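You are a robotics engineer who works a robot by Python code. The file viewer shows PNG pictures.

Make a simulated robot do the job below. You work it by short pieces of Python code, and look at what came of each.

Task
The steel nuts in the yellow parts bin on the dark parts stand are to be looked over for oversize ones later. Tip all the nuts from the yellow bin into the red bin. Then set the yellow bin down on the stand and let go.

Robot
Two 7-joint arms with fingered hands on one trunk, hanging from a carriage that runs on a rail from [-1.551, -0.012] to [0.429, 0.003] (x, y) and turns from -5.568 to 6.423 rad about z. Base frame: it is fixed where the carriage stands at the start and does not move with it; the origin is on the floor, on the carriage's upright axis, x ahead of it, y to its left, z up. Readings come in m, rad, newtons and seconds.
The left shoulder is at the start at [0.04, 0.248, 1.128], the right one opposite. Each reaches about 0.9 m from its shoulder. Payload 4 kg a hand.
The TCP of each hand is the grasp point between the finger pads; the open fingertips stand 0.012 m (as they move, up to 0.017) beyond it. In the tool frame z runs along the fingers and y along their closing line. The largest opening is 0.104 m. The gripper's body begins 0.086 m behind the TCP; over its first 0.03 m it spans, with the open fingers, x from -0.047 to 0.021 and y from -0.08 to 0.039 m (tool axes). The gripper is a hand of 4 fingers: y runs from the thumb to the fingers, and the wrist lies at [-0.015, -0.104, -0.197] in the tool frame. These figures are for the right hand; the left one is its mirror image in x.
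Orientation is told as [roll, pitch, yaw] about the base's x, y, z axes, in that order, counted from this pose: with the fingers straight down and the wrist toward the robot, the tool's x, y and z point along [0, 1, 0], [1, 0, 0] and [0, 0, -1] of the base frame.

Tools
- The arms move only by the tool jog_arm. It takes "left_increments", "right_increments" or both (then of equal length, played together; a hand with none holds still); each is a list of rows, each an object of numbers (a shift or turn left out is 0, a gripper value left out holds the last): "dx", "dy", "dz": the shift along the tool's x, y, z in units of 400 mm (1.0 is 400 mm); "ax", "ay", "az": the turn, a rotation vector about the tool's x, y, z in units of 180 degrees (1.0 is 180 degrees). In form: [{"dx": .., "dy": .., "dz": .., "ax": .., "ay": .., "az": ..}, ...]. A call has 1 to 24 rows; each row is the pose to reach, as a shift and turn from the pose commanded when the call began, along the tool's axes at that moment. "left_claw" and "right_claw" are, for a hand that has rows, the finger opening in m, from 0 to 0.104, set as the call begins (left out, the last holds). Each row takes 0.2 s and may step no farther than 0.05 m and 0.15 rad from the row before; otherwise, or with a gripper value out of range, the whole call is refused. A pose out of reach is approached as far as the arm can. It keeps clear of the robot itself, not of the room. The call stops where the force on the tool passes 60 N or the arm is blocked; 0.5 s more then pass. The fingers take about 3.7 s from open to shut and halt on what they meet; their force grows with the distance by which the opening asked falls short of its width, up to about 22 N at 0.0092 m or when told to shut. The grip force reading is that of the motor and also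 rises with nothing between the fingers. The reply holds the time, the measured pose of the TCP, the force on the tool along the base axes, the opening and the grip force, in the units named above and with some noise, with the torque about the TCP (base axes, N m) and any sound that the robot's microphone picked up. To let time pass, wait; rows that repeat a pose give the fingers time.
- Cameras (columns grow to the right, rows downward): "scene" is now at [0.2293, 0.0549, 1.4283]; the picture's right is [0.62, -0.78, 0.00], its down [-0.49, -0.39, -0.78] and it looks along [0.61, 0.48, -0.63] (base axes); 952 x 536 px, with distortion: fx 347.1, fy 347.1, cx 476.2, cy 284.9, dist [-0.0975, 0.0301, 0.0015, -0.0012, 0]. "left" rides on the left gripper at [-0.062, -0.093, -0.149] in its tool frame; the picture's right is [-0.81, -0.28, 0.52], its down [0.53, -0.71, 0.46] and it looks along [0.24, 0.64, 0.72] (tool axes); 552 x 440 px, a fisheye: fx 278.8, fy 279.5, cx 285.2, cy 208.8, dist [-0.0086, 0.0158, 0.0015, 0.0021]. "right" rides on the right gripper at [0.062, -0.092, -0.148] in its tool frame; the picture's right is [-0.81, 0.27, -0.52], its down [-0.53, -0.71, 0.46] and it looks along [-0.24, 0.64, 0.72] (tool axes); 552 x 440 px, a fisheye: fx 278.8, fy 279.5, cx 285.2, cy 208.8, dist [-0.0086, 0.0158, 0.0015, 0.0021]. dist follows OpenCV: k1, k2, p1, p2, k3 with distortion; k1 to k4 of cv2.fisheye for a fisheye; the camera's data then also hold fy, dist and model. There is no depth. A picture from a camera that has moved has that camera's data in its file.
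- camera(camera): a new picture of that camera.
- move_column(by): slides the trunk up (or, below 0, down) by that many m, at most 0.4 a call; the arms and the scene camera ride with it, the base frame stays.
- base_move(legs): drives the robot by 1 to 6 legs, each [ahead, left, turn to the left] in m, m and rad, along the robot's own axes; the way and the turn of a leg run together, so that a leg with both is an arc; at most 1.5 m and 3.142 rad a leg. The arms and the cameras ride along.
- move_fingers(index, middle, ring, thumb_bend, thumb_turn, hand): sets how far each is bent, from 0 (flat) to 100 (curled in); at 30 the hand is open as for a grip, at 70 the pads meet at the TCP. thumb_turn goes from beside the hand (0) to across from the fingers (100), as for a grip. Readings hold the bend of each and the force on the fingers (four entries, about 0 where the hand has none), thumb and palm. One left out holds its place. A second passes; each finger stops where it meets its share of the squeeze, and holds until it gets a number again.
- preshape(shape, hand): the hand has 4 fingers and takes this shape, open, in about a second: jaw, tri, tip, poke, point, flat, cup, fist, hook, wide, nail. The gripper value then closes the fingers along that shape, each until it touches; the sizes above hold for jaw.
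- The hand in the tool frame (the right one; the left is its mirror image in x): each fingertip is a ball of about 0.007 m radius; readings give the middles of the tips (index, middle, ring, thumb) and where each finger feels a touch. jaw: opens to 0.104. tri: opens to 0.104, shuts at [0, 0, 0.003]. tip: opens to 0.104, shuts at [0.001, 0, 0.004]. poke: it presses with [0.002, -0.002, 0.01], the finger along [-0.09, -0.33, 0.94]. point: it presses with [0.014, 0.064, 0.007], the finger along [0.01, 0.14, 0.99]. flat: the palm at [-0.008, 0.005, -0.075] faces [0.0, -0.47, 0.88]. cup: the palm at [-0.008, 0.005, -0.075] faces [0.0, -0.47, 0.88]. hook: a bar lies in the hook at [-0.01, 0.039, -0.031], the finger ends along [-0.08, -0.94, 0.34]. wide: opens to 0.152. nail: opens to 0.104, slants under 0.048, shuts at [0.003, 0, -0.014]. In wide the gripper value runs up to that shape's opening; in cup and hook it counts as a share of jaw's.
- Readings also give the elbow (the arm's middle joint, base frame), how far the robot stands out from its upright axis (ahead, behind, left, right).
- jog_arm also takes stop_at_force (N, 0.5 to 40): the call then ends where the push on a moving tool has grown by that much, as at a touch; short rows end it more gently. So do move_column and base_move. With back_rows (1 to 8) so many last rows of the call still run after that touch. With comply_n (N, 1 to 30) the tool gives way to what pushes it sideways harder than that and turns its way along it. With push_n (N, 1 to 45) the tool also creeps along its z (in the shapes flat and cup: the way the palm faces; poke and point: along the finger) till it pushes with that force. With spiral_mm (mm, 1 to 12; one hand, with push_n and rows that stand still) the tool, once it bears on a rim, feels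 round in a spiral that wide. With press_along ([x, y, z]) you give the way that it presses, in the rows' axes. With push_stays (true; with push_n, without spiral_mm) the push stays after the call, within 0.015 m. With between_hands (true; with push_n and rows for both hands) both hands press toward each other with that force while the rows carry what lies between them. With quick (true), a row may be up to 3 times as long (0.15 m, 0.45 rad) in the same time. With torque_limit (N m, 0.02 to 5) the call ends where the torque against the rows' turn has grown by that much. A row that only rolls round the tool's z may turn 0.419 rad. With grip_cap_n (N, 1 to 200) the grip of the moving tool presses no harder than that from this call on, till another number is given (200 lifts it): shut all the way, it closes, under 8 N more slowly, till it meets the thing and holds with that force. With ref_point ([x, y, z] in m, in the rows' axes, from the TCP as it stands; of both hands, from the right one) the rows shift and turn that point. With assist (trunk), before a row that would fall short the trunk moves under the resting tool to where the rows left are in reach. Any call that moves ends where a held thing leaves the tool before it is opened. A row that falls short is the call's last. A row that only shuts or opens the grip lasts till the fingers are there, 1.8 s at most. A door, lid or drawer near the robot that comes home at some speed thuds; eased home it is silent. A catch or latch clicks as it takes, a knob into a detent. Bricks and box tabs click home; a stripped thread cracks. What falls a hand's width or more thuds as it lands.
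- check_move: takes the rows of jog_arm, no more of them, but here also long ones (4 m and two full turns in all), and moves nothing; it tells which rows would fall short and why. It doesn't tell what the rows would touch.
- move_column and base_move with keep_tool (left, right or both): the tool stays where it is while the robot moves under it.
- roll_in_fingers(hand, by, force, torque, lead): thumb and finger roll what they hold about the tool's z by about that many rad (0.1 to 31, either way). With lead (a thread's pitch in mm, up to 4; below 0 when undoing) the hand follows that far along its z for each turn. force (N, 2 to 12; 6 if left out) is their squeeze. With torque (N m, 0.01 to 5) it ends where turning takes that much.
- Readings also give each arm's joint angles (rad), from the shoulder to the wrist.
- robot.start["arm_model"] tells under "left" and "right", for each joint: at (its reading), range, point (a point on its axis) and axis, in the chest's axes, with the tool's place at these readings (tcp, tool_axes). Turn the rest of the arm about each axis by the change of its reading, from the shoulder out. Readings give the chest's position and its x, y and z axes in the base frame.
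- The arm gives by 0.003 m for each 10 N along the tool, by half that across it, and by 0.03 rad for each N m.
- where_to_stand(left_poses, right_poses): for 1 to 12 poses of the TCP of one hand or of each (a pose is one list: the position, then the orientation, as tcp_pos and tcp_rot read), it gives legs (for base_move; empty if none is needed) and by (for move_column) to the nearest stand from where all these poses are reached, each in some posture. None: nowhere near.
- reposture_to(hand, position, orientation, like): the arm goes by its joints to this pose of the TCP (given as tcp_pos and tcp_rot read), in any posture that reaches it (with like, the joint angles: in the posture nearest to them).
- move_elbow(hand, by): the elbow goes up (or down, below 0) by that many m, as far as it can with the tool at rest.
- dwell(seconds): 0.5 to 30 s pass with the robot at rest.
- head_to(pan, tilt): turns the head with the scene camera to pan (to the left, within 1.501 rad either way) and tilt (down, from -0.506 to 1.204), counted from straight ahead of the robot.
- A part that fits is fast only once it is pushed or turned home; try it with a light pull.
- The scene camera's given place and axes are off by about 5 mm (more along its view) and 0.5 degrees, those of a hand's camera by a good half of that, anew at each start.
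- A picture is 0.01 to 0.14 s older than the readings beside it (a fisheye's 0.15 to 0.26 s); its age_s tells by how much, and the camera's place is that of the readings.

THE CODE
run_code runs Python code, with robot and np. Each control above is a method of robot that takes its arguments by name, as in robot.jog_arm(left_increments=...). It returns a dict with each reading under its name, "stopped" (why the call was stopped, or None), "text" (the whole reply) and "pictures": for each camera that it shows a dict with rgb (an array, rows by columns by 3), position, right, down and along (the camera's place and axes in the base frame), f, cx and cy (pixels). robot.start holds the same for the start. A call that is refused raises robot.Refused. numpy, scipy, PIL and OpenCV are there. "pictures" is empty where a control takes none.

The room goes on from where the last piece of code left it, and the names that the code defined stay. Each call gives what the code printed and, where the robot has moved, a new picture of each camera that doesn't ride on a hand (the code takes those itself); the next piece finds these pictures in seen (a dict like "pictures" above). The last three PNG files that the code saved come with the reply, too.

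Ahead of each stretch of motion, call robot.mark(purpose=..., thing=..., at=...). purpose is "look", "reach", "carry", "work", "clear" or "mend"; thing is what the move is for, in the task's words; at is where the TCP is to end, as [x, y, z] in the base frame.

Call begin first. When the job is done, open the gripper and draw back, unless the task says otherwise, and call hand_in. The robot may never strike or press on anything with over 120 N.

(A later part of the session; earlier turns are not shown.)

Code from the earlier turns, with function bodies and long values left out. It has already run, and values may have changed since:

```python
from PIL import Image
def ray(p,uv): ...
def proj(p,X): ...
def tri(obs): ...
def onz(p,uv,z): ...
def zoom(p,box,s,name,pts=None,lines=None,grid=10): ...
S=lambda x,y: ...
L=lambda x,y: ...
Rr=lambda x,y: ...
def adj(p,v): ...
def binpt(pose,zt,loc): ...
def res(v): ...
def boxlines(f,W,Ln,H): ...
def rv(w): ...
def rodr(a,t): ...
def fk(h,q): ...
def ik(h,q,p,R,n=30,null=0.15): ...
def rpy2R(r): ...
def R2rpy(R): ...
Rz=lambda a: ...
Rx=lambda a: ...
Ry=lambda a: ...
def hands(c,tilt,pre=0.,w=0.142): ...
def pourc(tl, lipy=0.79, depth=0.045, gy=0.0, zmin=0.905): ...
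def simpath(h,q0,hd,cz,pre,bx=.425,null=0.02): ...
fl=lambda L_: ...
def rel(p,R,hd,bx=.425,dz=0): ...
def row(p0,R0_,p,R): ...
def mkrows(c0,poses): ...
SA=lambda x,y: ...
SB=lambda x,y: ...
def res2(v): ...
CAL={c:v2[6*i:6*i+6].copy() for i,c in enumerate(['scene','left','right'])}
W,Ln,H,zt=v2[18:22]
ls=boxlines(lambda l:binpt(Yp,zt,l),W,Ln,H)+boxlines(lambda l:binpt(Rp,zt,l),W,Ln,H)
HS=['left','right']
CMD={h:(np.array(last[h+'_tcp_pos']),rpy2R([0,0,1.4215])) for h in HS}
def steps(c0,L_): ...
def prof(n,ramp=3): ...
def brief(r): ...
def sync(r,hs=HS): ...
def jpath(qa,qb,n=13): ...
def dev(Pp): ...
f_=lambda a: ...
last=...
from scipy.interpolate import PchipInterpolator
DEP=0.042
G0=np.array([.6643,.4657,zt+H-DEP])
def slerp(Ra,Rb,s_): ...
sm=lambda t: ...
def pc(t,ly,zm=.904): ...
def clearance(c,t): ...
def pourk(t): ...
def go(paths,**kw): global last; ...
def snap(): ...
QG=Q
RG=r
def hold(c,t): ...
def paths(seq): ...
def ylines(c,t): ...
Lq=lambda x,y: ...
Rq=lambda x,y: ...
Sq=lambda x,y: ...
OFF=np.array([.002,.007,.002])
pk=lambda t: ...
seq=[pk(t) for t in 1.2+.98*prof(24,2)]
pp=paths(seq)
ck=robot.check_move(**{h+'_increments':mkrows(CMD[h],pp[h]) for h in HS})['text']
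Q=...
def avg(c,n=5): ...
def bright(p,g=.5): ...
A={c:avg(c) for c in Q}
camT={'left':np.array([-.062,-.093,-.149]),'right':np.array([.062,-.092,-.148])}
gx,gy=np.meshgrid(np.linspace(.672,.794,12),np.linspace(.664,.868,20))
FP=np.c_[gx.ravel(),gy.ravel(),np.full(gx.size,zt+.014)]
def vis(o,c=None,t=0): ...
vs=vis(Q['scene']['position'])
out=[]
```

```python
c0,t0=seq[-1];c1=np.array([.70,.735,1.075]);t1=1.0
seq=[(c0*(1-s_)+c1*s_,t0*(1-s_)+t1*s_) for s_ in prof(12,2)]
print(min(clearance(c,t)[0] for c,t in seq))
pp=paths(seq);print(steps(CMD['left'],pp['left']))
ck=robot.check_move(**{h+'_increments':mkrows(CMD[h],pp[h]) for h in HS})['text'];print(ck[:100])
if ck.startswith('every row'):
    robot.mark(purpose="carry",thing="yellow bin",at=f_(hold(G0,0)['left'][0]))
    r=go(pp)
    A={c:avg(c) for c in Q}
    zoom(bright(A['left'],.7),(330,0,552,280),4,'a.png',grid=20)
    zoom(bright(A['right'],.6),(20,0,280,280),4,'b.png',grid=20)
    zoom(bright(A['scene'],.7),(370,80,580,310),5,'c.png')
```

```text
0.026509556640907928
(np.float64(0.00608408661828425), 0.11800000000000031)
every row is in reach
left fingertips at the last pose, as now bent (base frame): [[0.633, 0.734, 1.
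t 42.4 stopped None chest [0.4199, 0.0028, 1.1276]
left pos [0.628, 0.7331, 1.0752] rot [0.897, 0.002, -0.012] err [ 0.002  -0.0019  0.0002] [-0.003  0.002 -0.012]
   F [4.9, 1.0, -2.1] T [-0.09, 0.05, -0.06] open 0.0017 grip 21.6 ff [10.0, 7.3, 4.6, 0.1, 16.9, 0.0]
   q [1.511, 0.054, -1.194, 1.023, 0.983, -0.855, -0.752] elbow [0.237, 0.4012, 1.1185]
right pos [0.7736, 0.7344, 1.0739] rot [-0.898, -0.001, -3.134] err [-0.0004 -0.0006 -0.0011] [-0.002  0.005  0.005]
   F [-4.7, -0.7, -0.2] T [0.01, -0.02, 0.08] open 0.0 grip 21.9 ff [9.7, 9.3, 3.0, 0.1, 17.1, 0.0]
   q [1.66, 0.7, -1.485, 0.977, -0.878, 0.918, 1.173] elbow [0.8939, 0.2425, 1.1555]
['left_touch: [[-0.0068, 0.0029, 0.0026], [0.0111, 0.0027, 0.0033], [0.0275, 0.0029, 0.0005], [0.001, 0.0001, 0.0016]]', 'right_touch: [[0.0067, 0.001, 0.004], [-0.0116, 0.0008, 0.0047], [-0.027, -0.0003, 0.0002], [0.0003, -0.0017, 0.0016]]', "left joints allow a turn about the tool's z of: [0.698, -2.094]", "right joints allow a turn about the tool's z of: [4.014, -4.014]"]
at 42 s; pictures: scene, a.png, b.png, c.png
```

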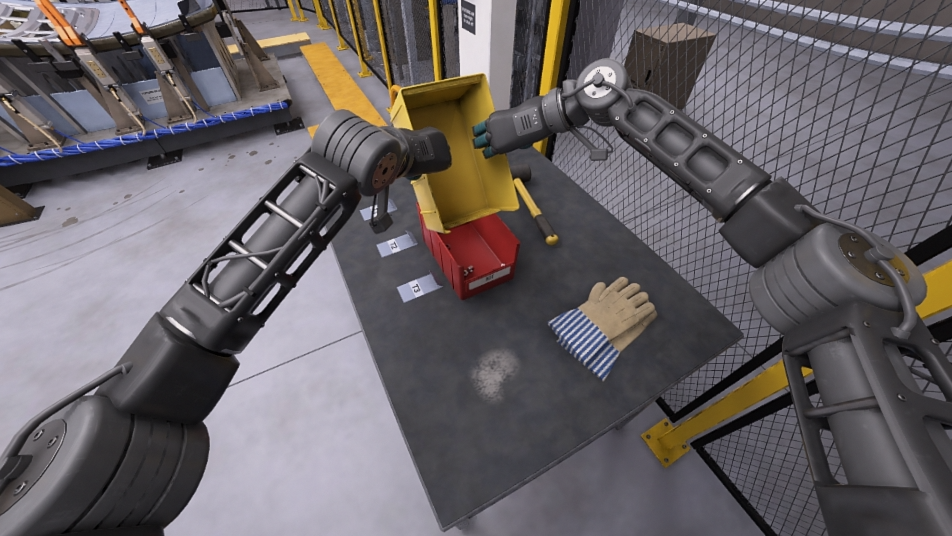

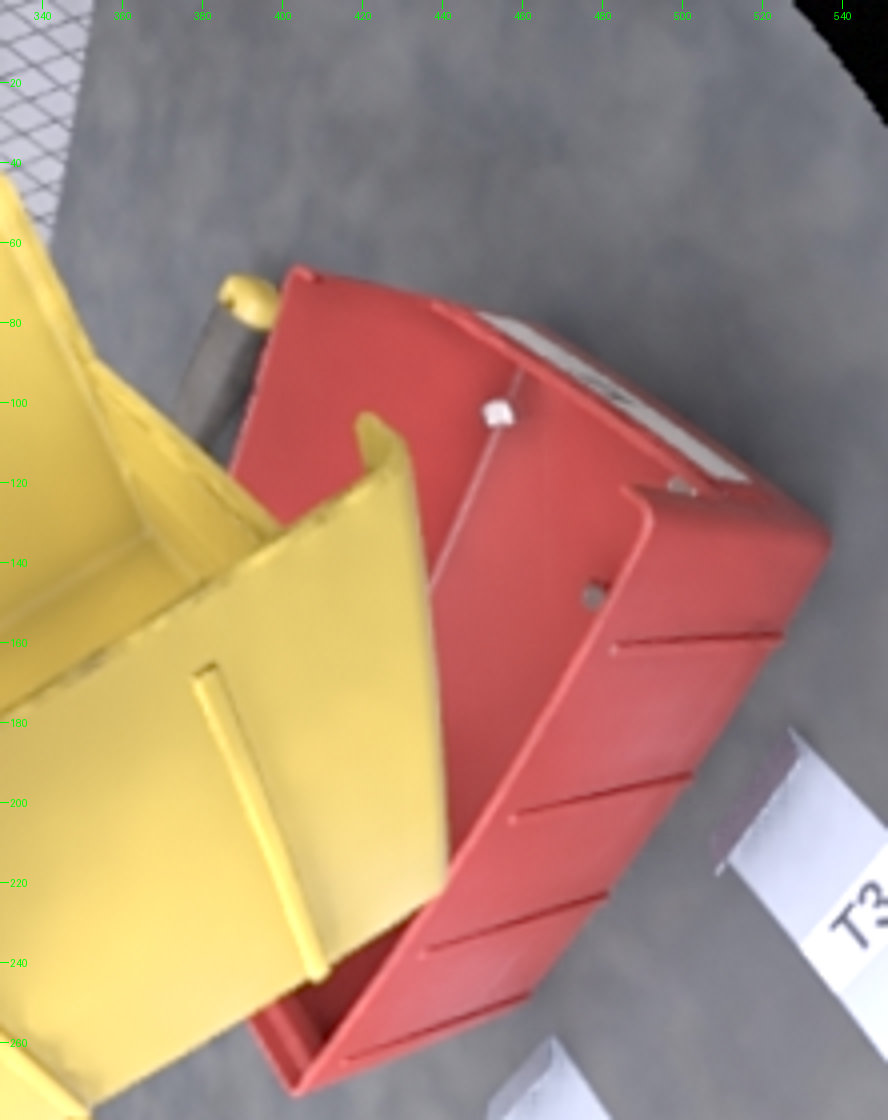

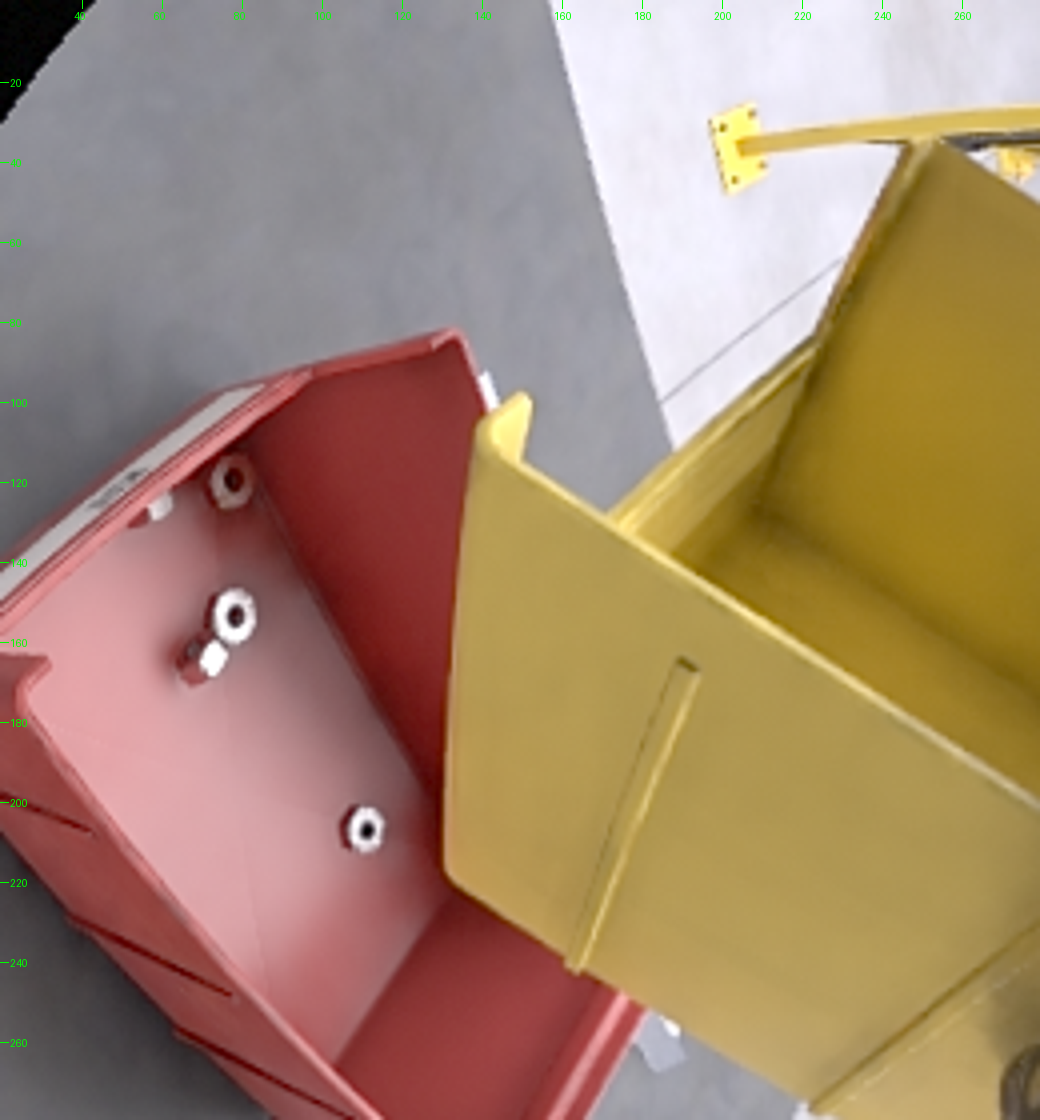

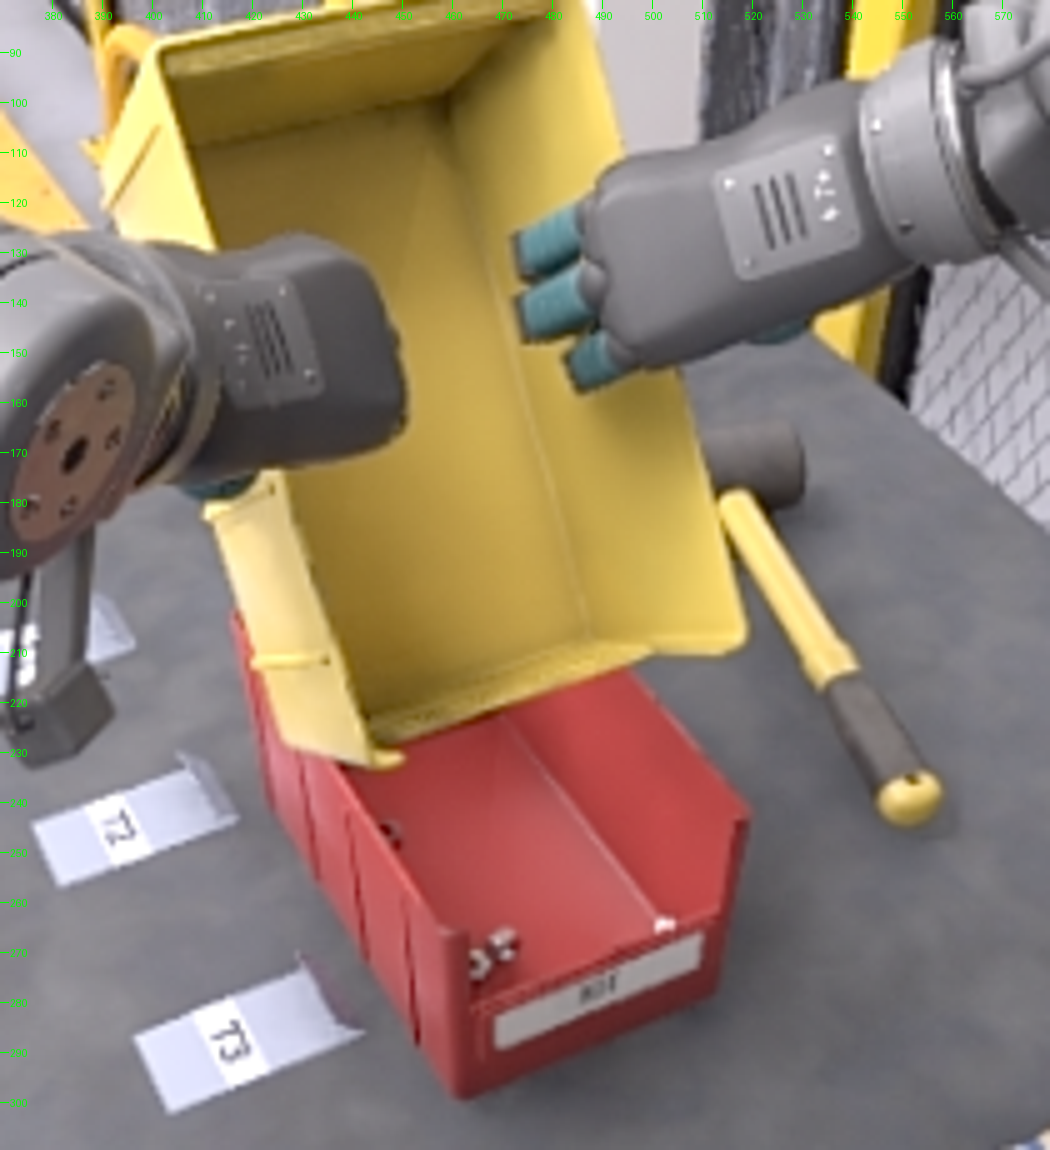

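```python
for x,y in [(232,481),(157,508),(235,615),(205,660),(365,829)]: print('right sees',onz(A['right'],(20+x/4-.5,y/4-.5),zt+.014))
for x,y in [(497,412),(595,596),(680,487)]: print('left sees',onz(A['left'],(330+x/4-.5,y/4-.5),zt+.014))
def onx(p,uv,x):
    o,d=ray(p,uv);return o+d*(x-o[0])/d[0]
RN=last
def inhand(p,uv,h,r_,t):
    tp=np.array(r_[h+'_tcp_pos']);return Rx(t).T@(onx(p,uv,tp[0]+(-.002 if h=='left' else .004))-tp)
for h,a,b in [('left',[(387.5,171),(404,247)],[(380.7,167),(409.5,243.7)]),('right',[(181.5,168),(165,248.5)],[(191.5,165),(162.7,241.5)])]:
    pa=np.array([inhand(QG[h],u,h,RG,0) for u in a]);pb=np.array([inhand(A[h],u,h,RN,1.0) for u in b])
    ang=lambda p:np.arctan2(p[0,2]-p[1,2],p[0,1]-p[1,1])
    d=ang(pb)-ang(pa);print(h,pa,pb,'rot',d,'shift',pb.mean(0)-Rx(d)@pa.mean(0))
zoom(bright(A['left'],.8),(160,90,470,345),3,'a.png',grid=20)
zoom(bright(A['right'],.6),(100,90,410,345),3,'b.png',grid=20)
```

```text
right sees [0.6807 0.6761 0.7737]
right sees [0.7093 0.6671 0.7737]
right sees [0.7034 0.7132 0.7737]
right sees [0.7213 0.7174 0.7737]
right sees [0.7044 0.8118 0.7737]
left sees [0.7939 0.6886 0.7737]
left sees [0.7211 0.7205 0.7737]
left sees [0.7112 0.6693 0.7737]
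left [[-0.002  -0.075   0.0325]
 [-0.002  -0.0756 -0.0722]] [[-0.002  -0.0754  0.0366]
 [-0.002  -0.0847 -0.0743]] rot -0.07848573933964476 shift [ 0.     -0.0034 -0.005 ]
right [[ 0.004  -0.0802  0.034 ]
 [ 0.004  -0.0798 -0.077 ]] [[ 0.004  -0.0762  0.0405]
 [ 0.004  -0.0844 -0.062 ]] rot -0.08244940450248239 shift [0.     0.0012 0.0041]
at 42 s; pictures: a.png, b.png
```

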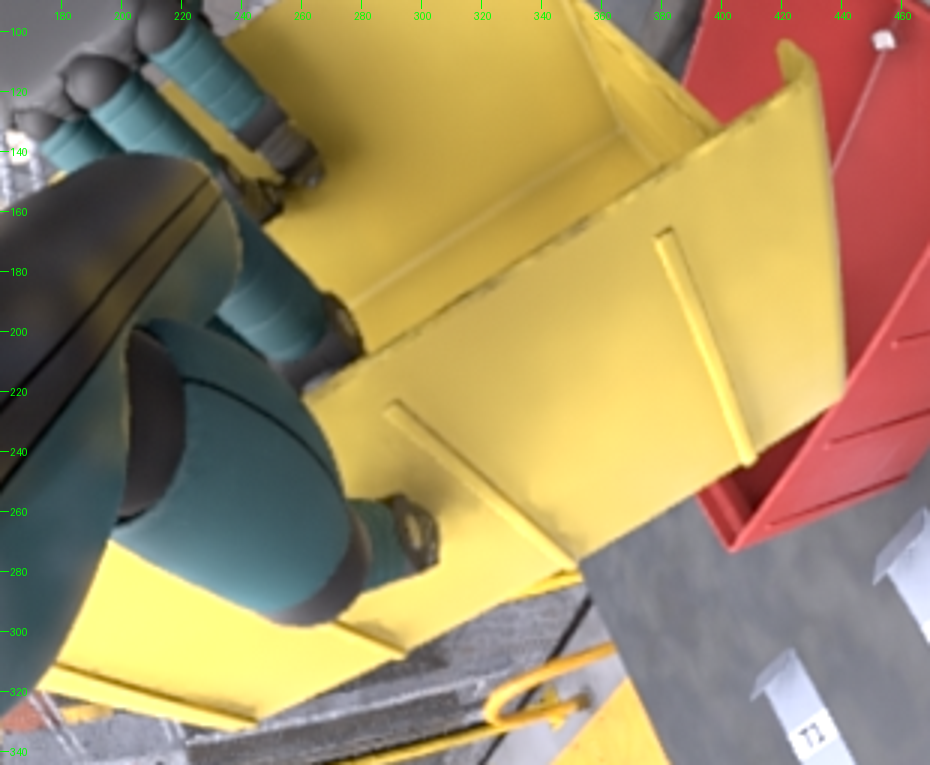

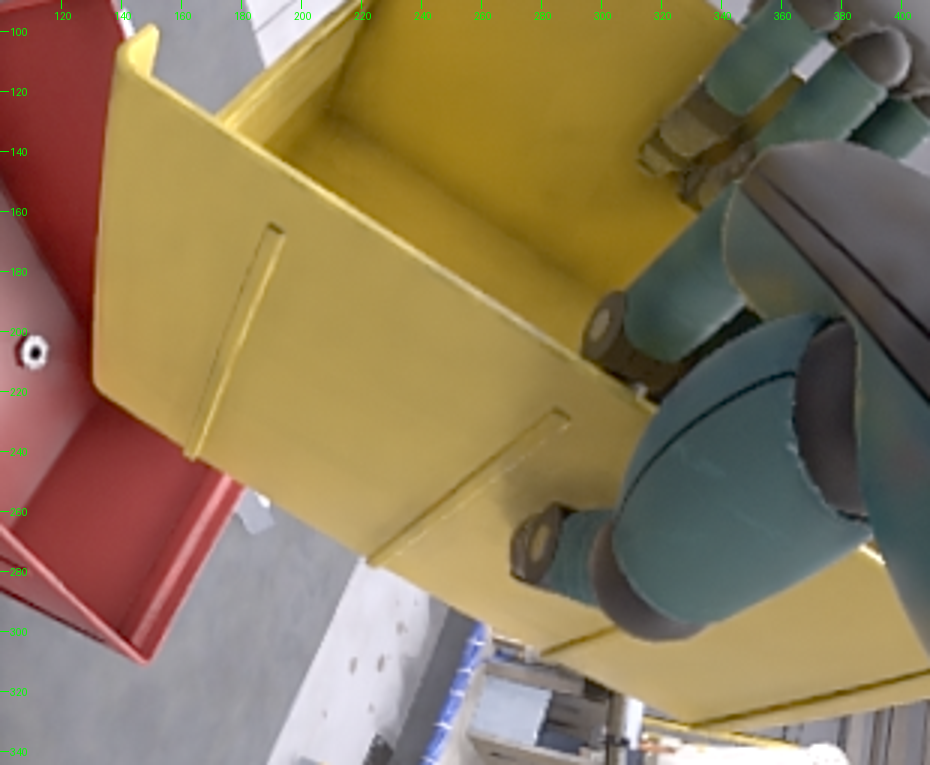

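```python
K2=np.array([np.r_[c1,t1],[.682,.595,1.035,.55],[.668,.485,.978,.2],[.6643,.464,.90,.075],[.6643,.464,G0[2]+.016,.07]])
CP2=PchipInterpolator([0,.33,.63,.85,1],K2)
seq=[(CP2(u)[:3],CP2(u)[3]) for u in prof(17,2)]
print(np.round([clearance(c,t-.08)[0] for c,t in seq],3))
pp=paths(seq);print(steps(CMD['left'],pp['left']))
ck=robot.check_move(**{h+'_increments':mkrows(CMD[h],pp[h]) for h in HS})['text'];print(ck[:100])
if ck.startswith('every row') and min(clearance(c,t-.08)[0] for c,t in seq)>.03:
    robot.mark(purpose="carry",thing="yellow bin",at=f_(hold(G0,0)['left'][0]))
    r=go(pp)
    Q=snap();yl=ylines(seq[-1][0],0)
    zoom(Q['left'],(200,100,552,440),2,'a.png',lines=yl,grid=20)
    zoom(Q['right'],(0,100,352,440),2,'b.png',lines=yl,grid=20)
    zoom(Q['scene'],(400,220,640,443),4,'c.png',lines=yl)
```

```text
[0.054 0.051 0.047 0.062 0.077 0.085 0.087 0.081 0.068 0.056 0.052 0.06  0.068 0.07  0.07  0.07  0.07 ]
(np.float64(0.03147291534090607), 0.0937154502650518)
every row is in reach
left fingertips at the last pose, as now bent (base frame): [[0.597, 0.458, 0.
t 46.1 stopped None chest [0.4185, 0.0042, 1.1285]
left pos [0.5898, 0.4623, 0.8531] rot [-0.026, -0.006, -0.005] err [-0.0005 -0.0017 -0.0009] [ 0.004 -0.006 -0.005]
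   F [7.3, 0.5, -1.0] T [-0.06, -0.01, -0.14] open 0.0013 grip 21.9 ff [10.8, 7.9, 4.2, 0.0, 15.8, 0.1]
   q [1.086, 0.298, -1.204, 1.616, 1.292, -1.154, -0.258] elbow [0.1546, 0.3729, 0.9884]
right pos [0.7359, 0.4657, 0.8516] rot [0.029, -0.003, -3.13] err [-0.0024  0.0017 -0.0024] [0.001 0.003 0.007]
   F [-6.4, -0.3, -1.1] T [0.04, 0.05, 0.12] open 0.0 grip 22.9 ff [11.8, 9.0, 3.2, 0.1, 16.4, 0.0]
   q [1.614, 1.012, -1.838, 1.599, -0.895, 1.157, 1.787] elbow [0.9584, 0.164, 1.1308]
['left_touch: [[-0.007, 0.003, 0.0046], [0.0118, 0.0022, 0.0029], [0.0274, 0.0018, 0.0003], [-0.0003, -0.0002, 0.001]]', 'right_touch: [[0.0035, -0.0001, 0.0031], [-0.0111, 0.0013, 0.0033], [-0.0275, 0.0006, 0.0005], [-0.0007, -0.0024, 0.0021]]', "left joints allow a turn about the tool's z of: [2.094, -3.316]", "right joints allow a turn about the tool's z of: [0.873, -5.236]"]
at 46 s; pictures: scene, a.png, b.png, c.png
```

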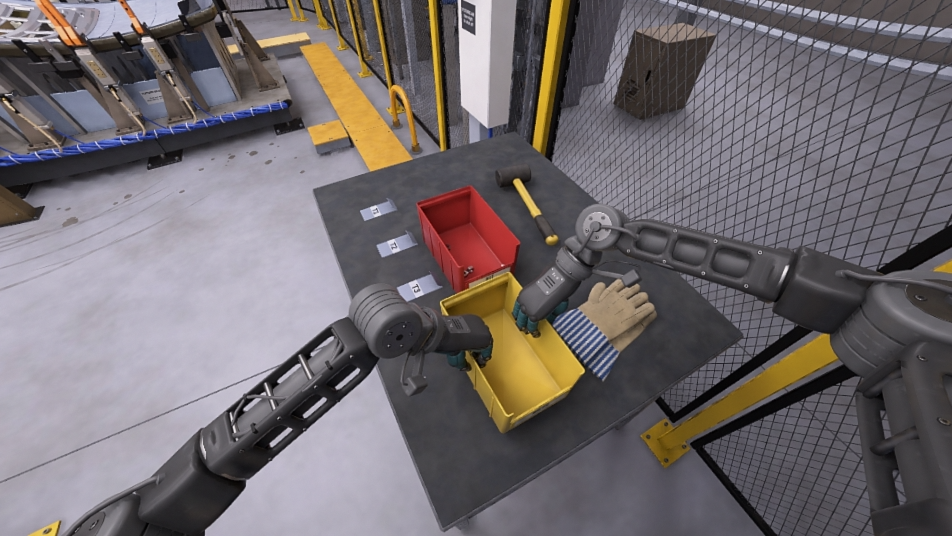

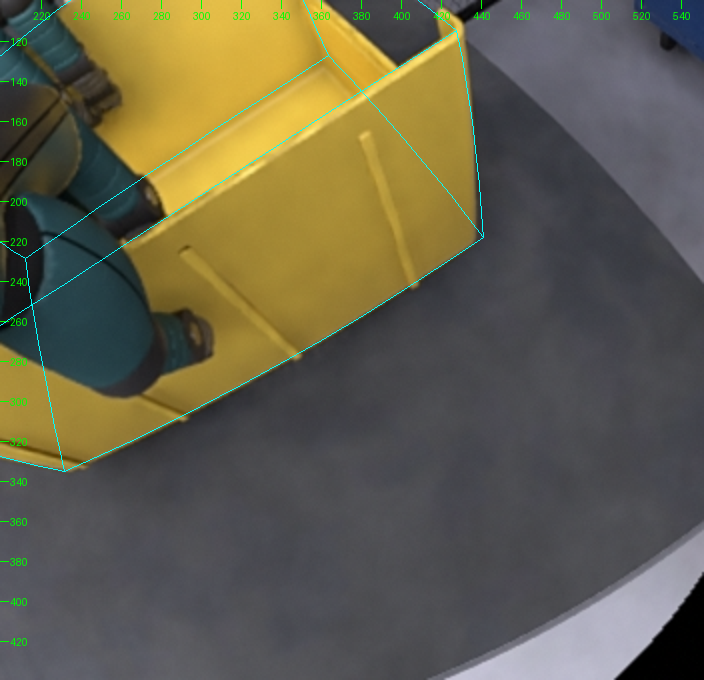

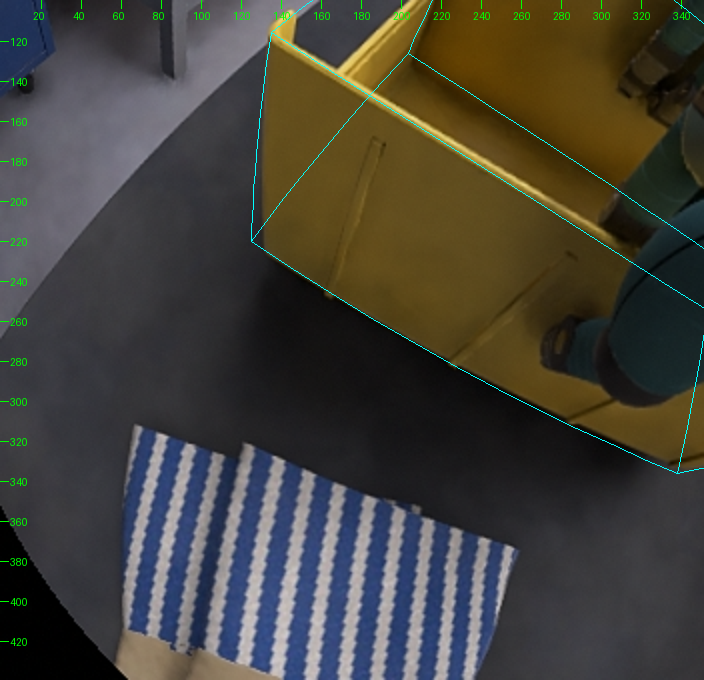

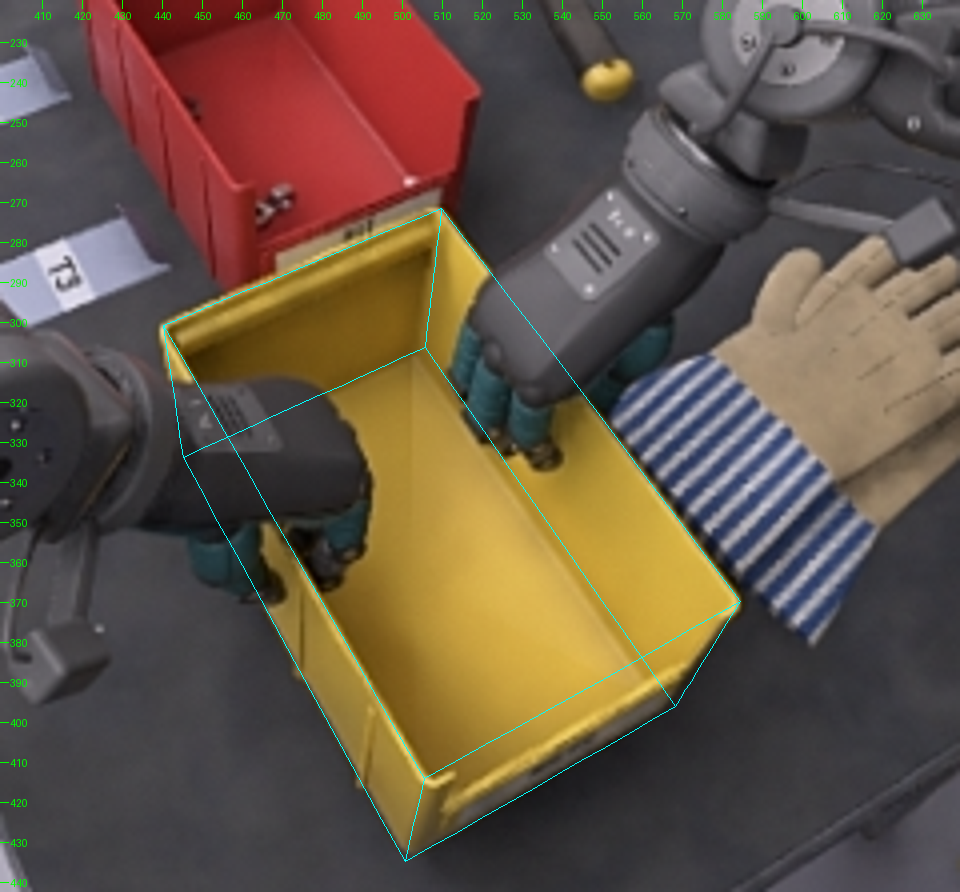

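```python
c0,t0=seq[-1]
seq=[(c0-[0,0,d],.06) for d in (.005,.010,.013,.015,.017,.019)]
r=go(paths(seq),stop_at_force=4)
```

```text
t 47.5 stopped None chest [0.4184, 0.0044, 1.1287]
left pos [0.5926, 0.4621, 0.8372] rot [-0.044, -0.005, -0.005] err [ 0.0023 -0.0019  0.0022] [-0.004 -0.005 -0.005]
   F [5.3, -0.3, 1.7] T [-0.06, -0.05, -0.14] open 0.0013 grip 22.1 ff [10.4, 7.6, 3.8, 0.1, 17.5, 0.0]
   q [1.063, 0.291, -1.213, 1.588, 1.293, -1.138, -0.278] elbow [0.1594, 0.371, 0.9841]
right pos [0.7363, 0.4642, 0.8352] rot [0.04, 0.0, -3.135] err [-0.002   0.0002  0.0002] [-0.     0.     0.002]
   F [-5.5, -0.7, 1.7] T [0.0, 0.0, 0.15] open 0.0 grip 21.6 ff [12.0, 8.7, 2.7, 0.1, 17.4, 0.1]
   q [1.585, 1.002, -1.843, 1.583, -0.899, 1.138, 1.773] elbow [0.9548, 0.166, 1.1238]
['left_touch: [[-0.0072, 0.0031, 0.0034], [0.0117, 0.002, 0.0035], [0.0273, 0.0018, 0.0004], [0.0002, -0.0005, 0.0015]]', 'right_touch: [[0.0028, -0.001, 0.003], [-0.0113, 0.0011, 0.004], [-0.0275, 0.0013, -0.0001], [-0.0005, -0.0028, 0.0016]]', "left joints allow a turn about the tool's z of: [1.92, -3.316]", "right joints allow a turn about the tool's z of: [0.873, -5.236]"]
at 48 s; pictures: scene
```

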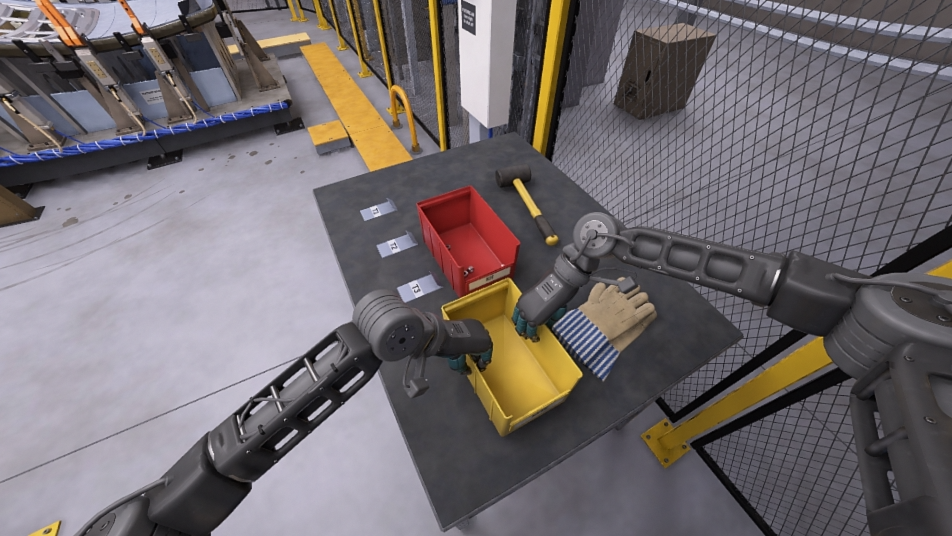

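```python
end={'left':np.array([.52,.44,1.03]),'right':np.array([.81,.43,1.03])}
robot.mark(purpose="clear",thing="yellow bin",at=f_(end['left']))
r=go({h:[CMD[h]] for h in HS},left_claw=0.045,right_claw=0.045)
if min(r['left_opening'],r['right_opening'])>.035:
    pp={}
    for h in HS:
        p0,R_=CMD[h];L_=[]
        for s_ in prof(9,2):
            a=sm((s_-.4)/.6);p=p0*(1-a)+end[h]*a;p[2]=p0[2]*(1-s_)+end[h][2]*s_;L_.append((p,R_))
        pp[h]=L_
    ck=robot.check_move(**{h+'_increments':mkrows(CMD[h],pp[h]) for h in HS})['text'];print(ck[:100])
    if ck.startswith('every row'): r=go(pp)
A={c:avg(c,3) for c in Q}
zoom(A['scene'],(380,160,680,450),4,'a.png',lines=None)
Image.fromarray(np.hstack([A['left']['rgb'],A['right']['rgb']])).resize((1656,660),Image.LANCZOS).save('b.png')
```

```text
t 49.8 stopped None chest [0.4187, 0.0045, 1.1285]
left pos [0.5926, 0.4617, 0.8373] rot [-0.046, -0.007, -0.008] err [ 0.0023 -0.0023  0.0023] [-0.006 -0.007 -0.008]
   F [-0.2, -0.2, 0.0] T [0.01, -0.02, -0.02] open 0.0458 grip 0.0 ff [0.0, 0.1, 0.0, 0.1, 0.0, 0.0]
   q [1.061, 0.291, -1.21, 1.588, 1.299, -1.14, -0.283] elbow [0.1611, 0.3696, 0.9816]
right pos [0.7361, 0.4642, 0.8353] rot [0.04, 0.0, -3.135] err [-0.0022  0.0002  0.0003] [-0.     0.     0.002]
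   F [-0.3, -0.6, -0.5] T [0.02, -0.01, 0.0] open 0.0452 grip 0.0 ff [0.0, 0.0, 0.1, 0.1, 0.0, 0.0]
   q [1.583, 1.002, -1.843, 1.585, -0.899, 1.138, 1.775] elbow [0.9548, 0.166, 1.1238]
['left_mean force: [0.71, 0.24, -0.36]', 'right_mean force: [-0.73, -0.28, -0.25]', "left joints allow a turn about the tool's z of: [1.92, -3.316]", "right joints allow a turn about the tool's z of: [0.873, -5.236]"]
every row is in reach
left fingertips at the last pose, as now bent (base frame): [[0.549, 0.434, 1.
t 52.1 stopped None chest [0.4186, 0.0044, 1.129]
left pos [0.5189, 0.4384, 1.029] rot [-0.044, 0.002, 0.002] err [-0.0011 -0.0016 -0.001 ] [-0.004  0.002  0.002]
   F [-0.2, 0.7, -0.6] T [0.03, -0.01, -0.01] open 0.0461 grip 0.1 ff [0.1, 0.0, 0.1, 0.0, 0.1, 0.0]
   q [1.29, 0.433, -0.986, 1.84, 1.536, -1.44, -0.093] elbow [0.1112, 0.3897, 1.059]
right pos [0.8107, 0.431, 1.0293] rot [0.038, 0.0, -3.135] err [ 0.0007  0.001  -0.0007] [0.002 0.    0.002]
   F [-0.4, 0.5, 0.5] T [-0.01, 0.01, -0.01] open 0.0454 grip 0.1 ff [0.0, 0.1, 0.0, 0.0, 0.0, 0.0]
   q [1.854, 1.171, -1.679, 1.585, -0.826, 1.566, 1.894] elbow [0.9787, 0.1116, 1.1703]
["left joints allow a turn about the tool's z of: [2.618, -3.491]", "right joints allow a turn about the tool's z of: [0.873, -5.061]"]
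at 52 s; pictures: scene, a.png, b.png
```

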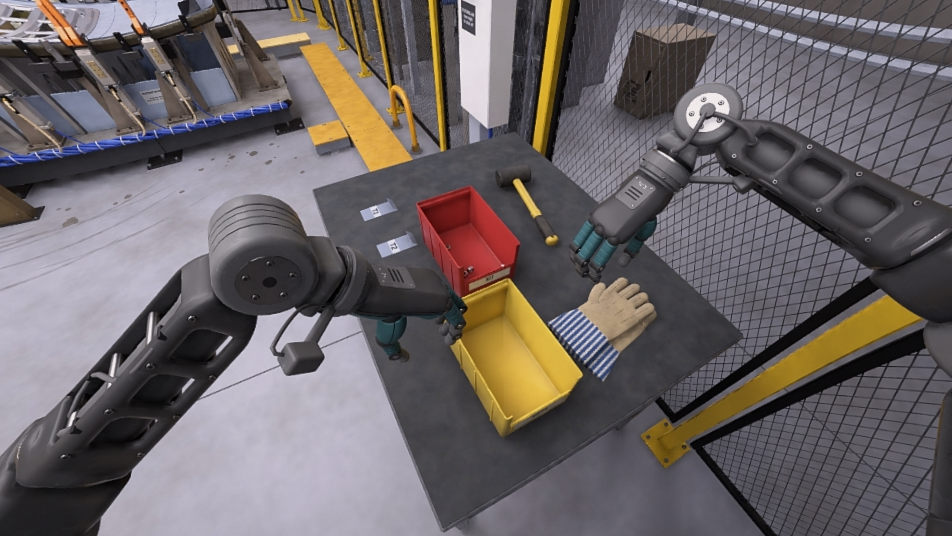

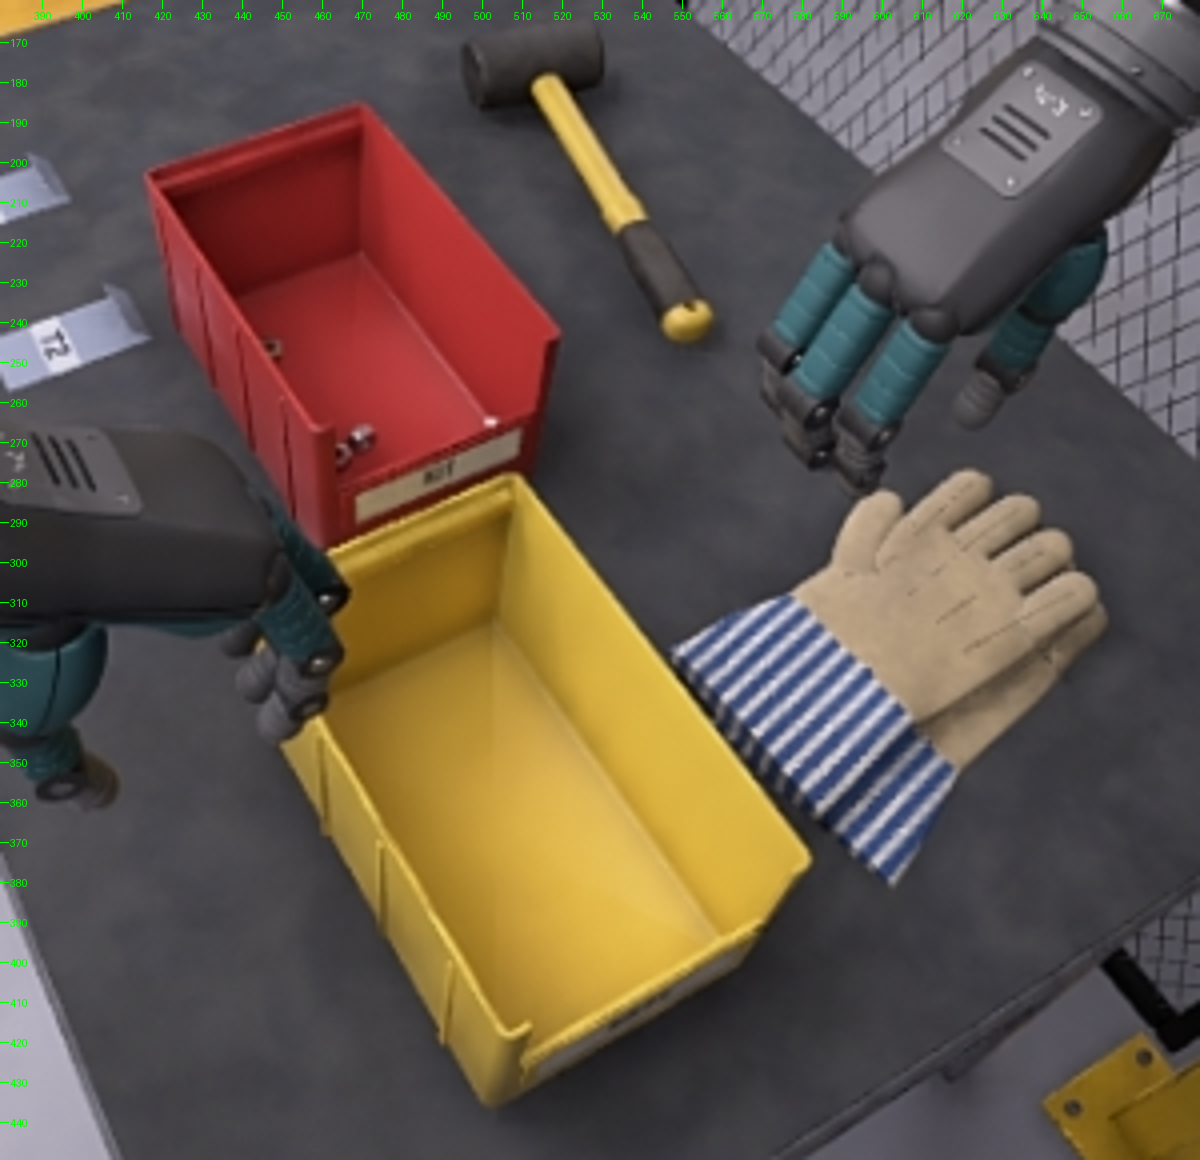

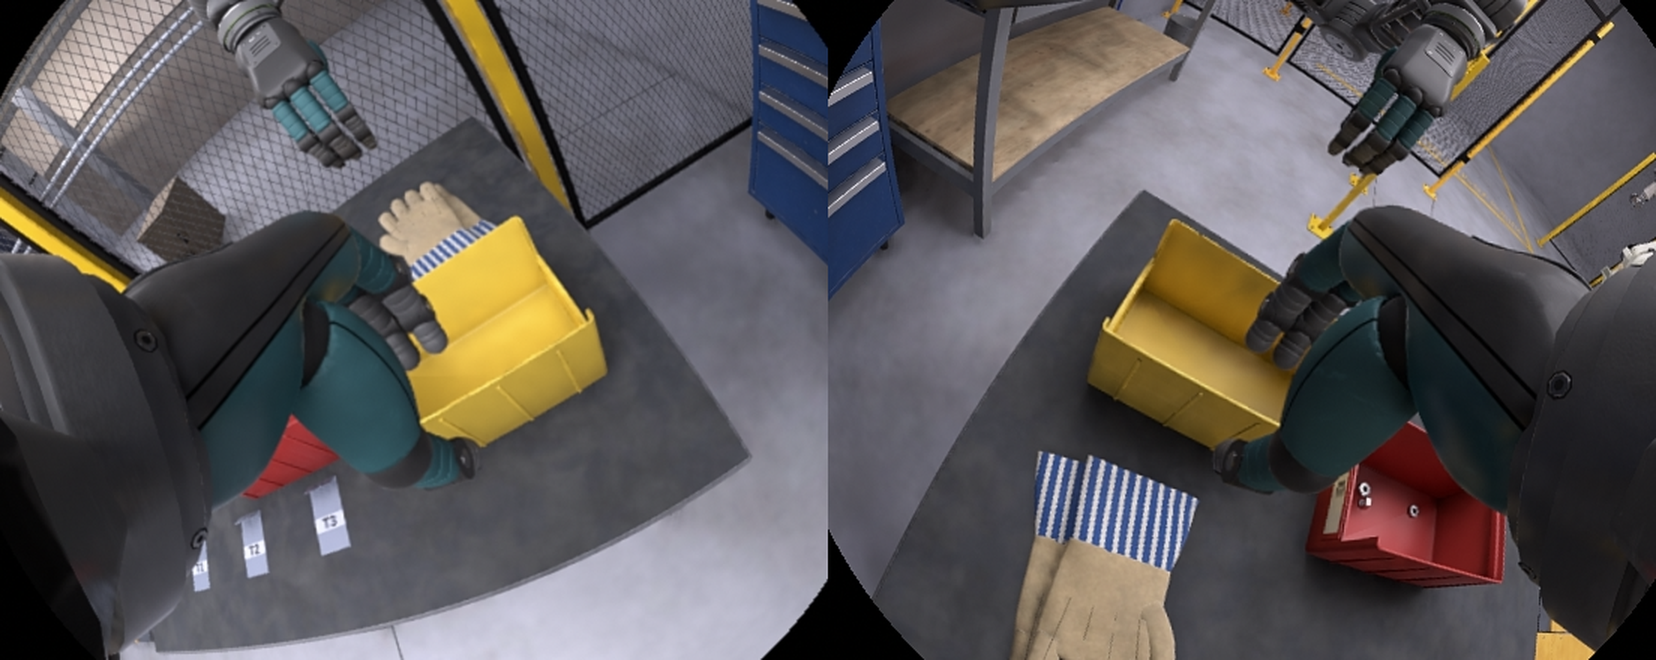

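Request:
hand_in()

```text
Handed in.
```

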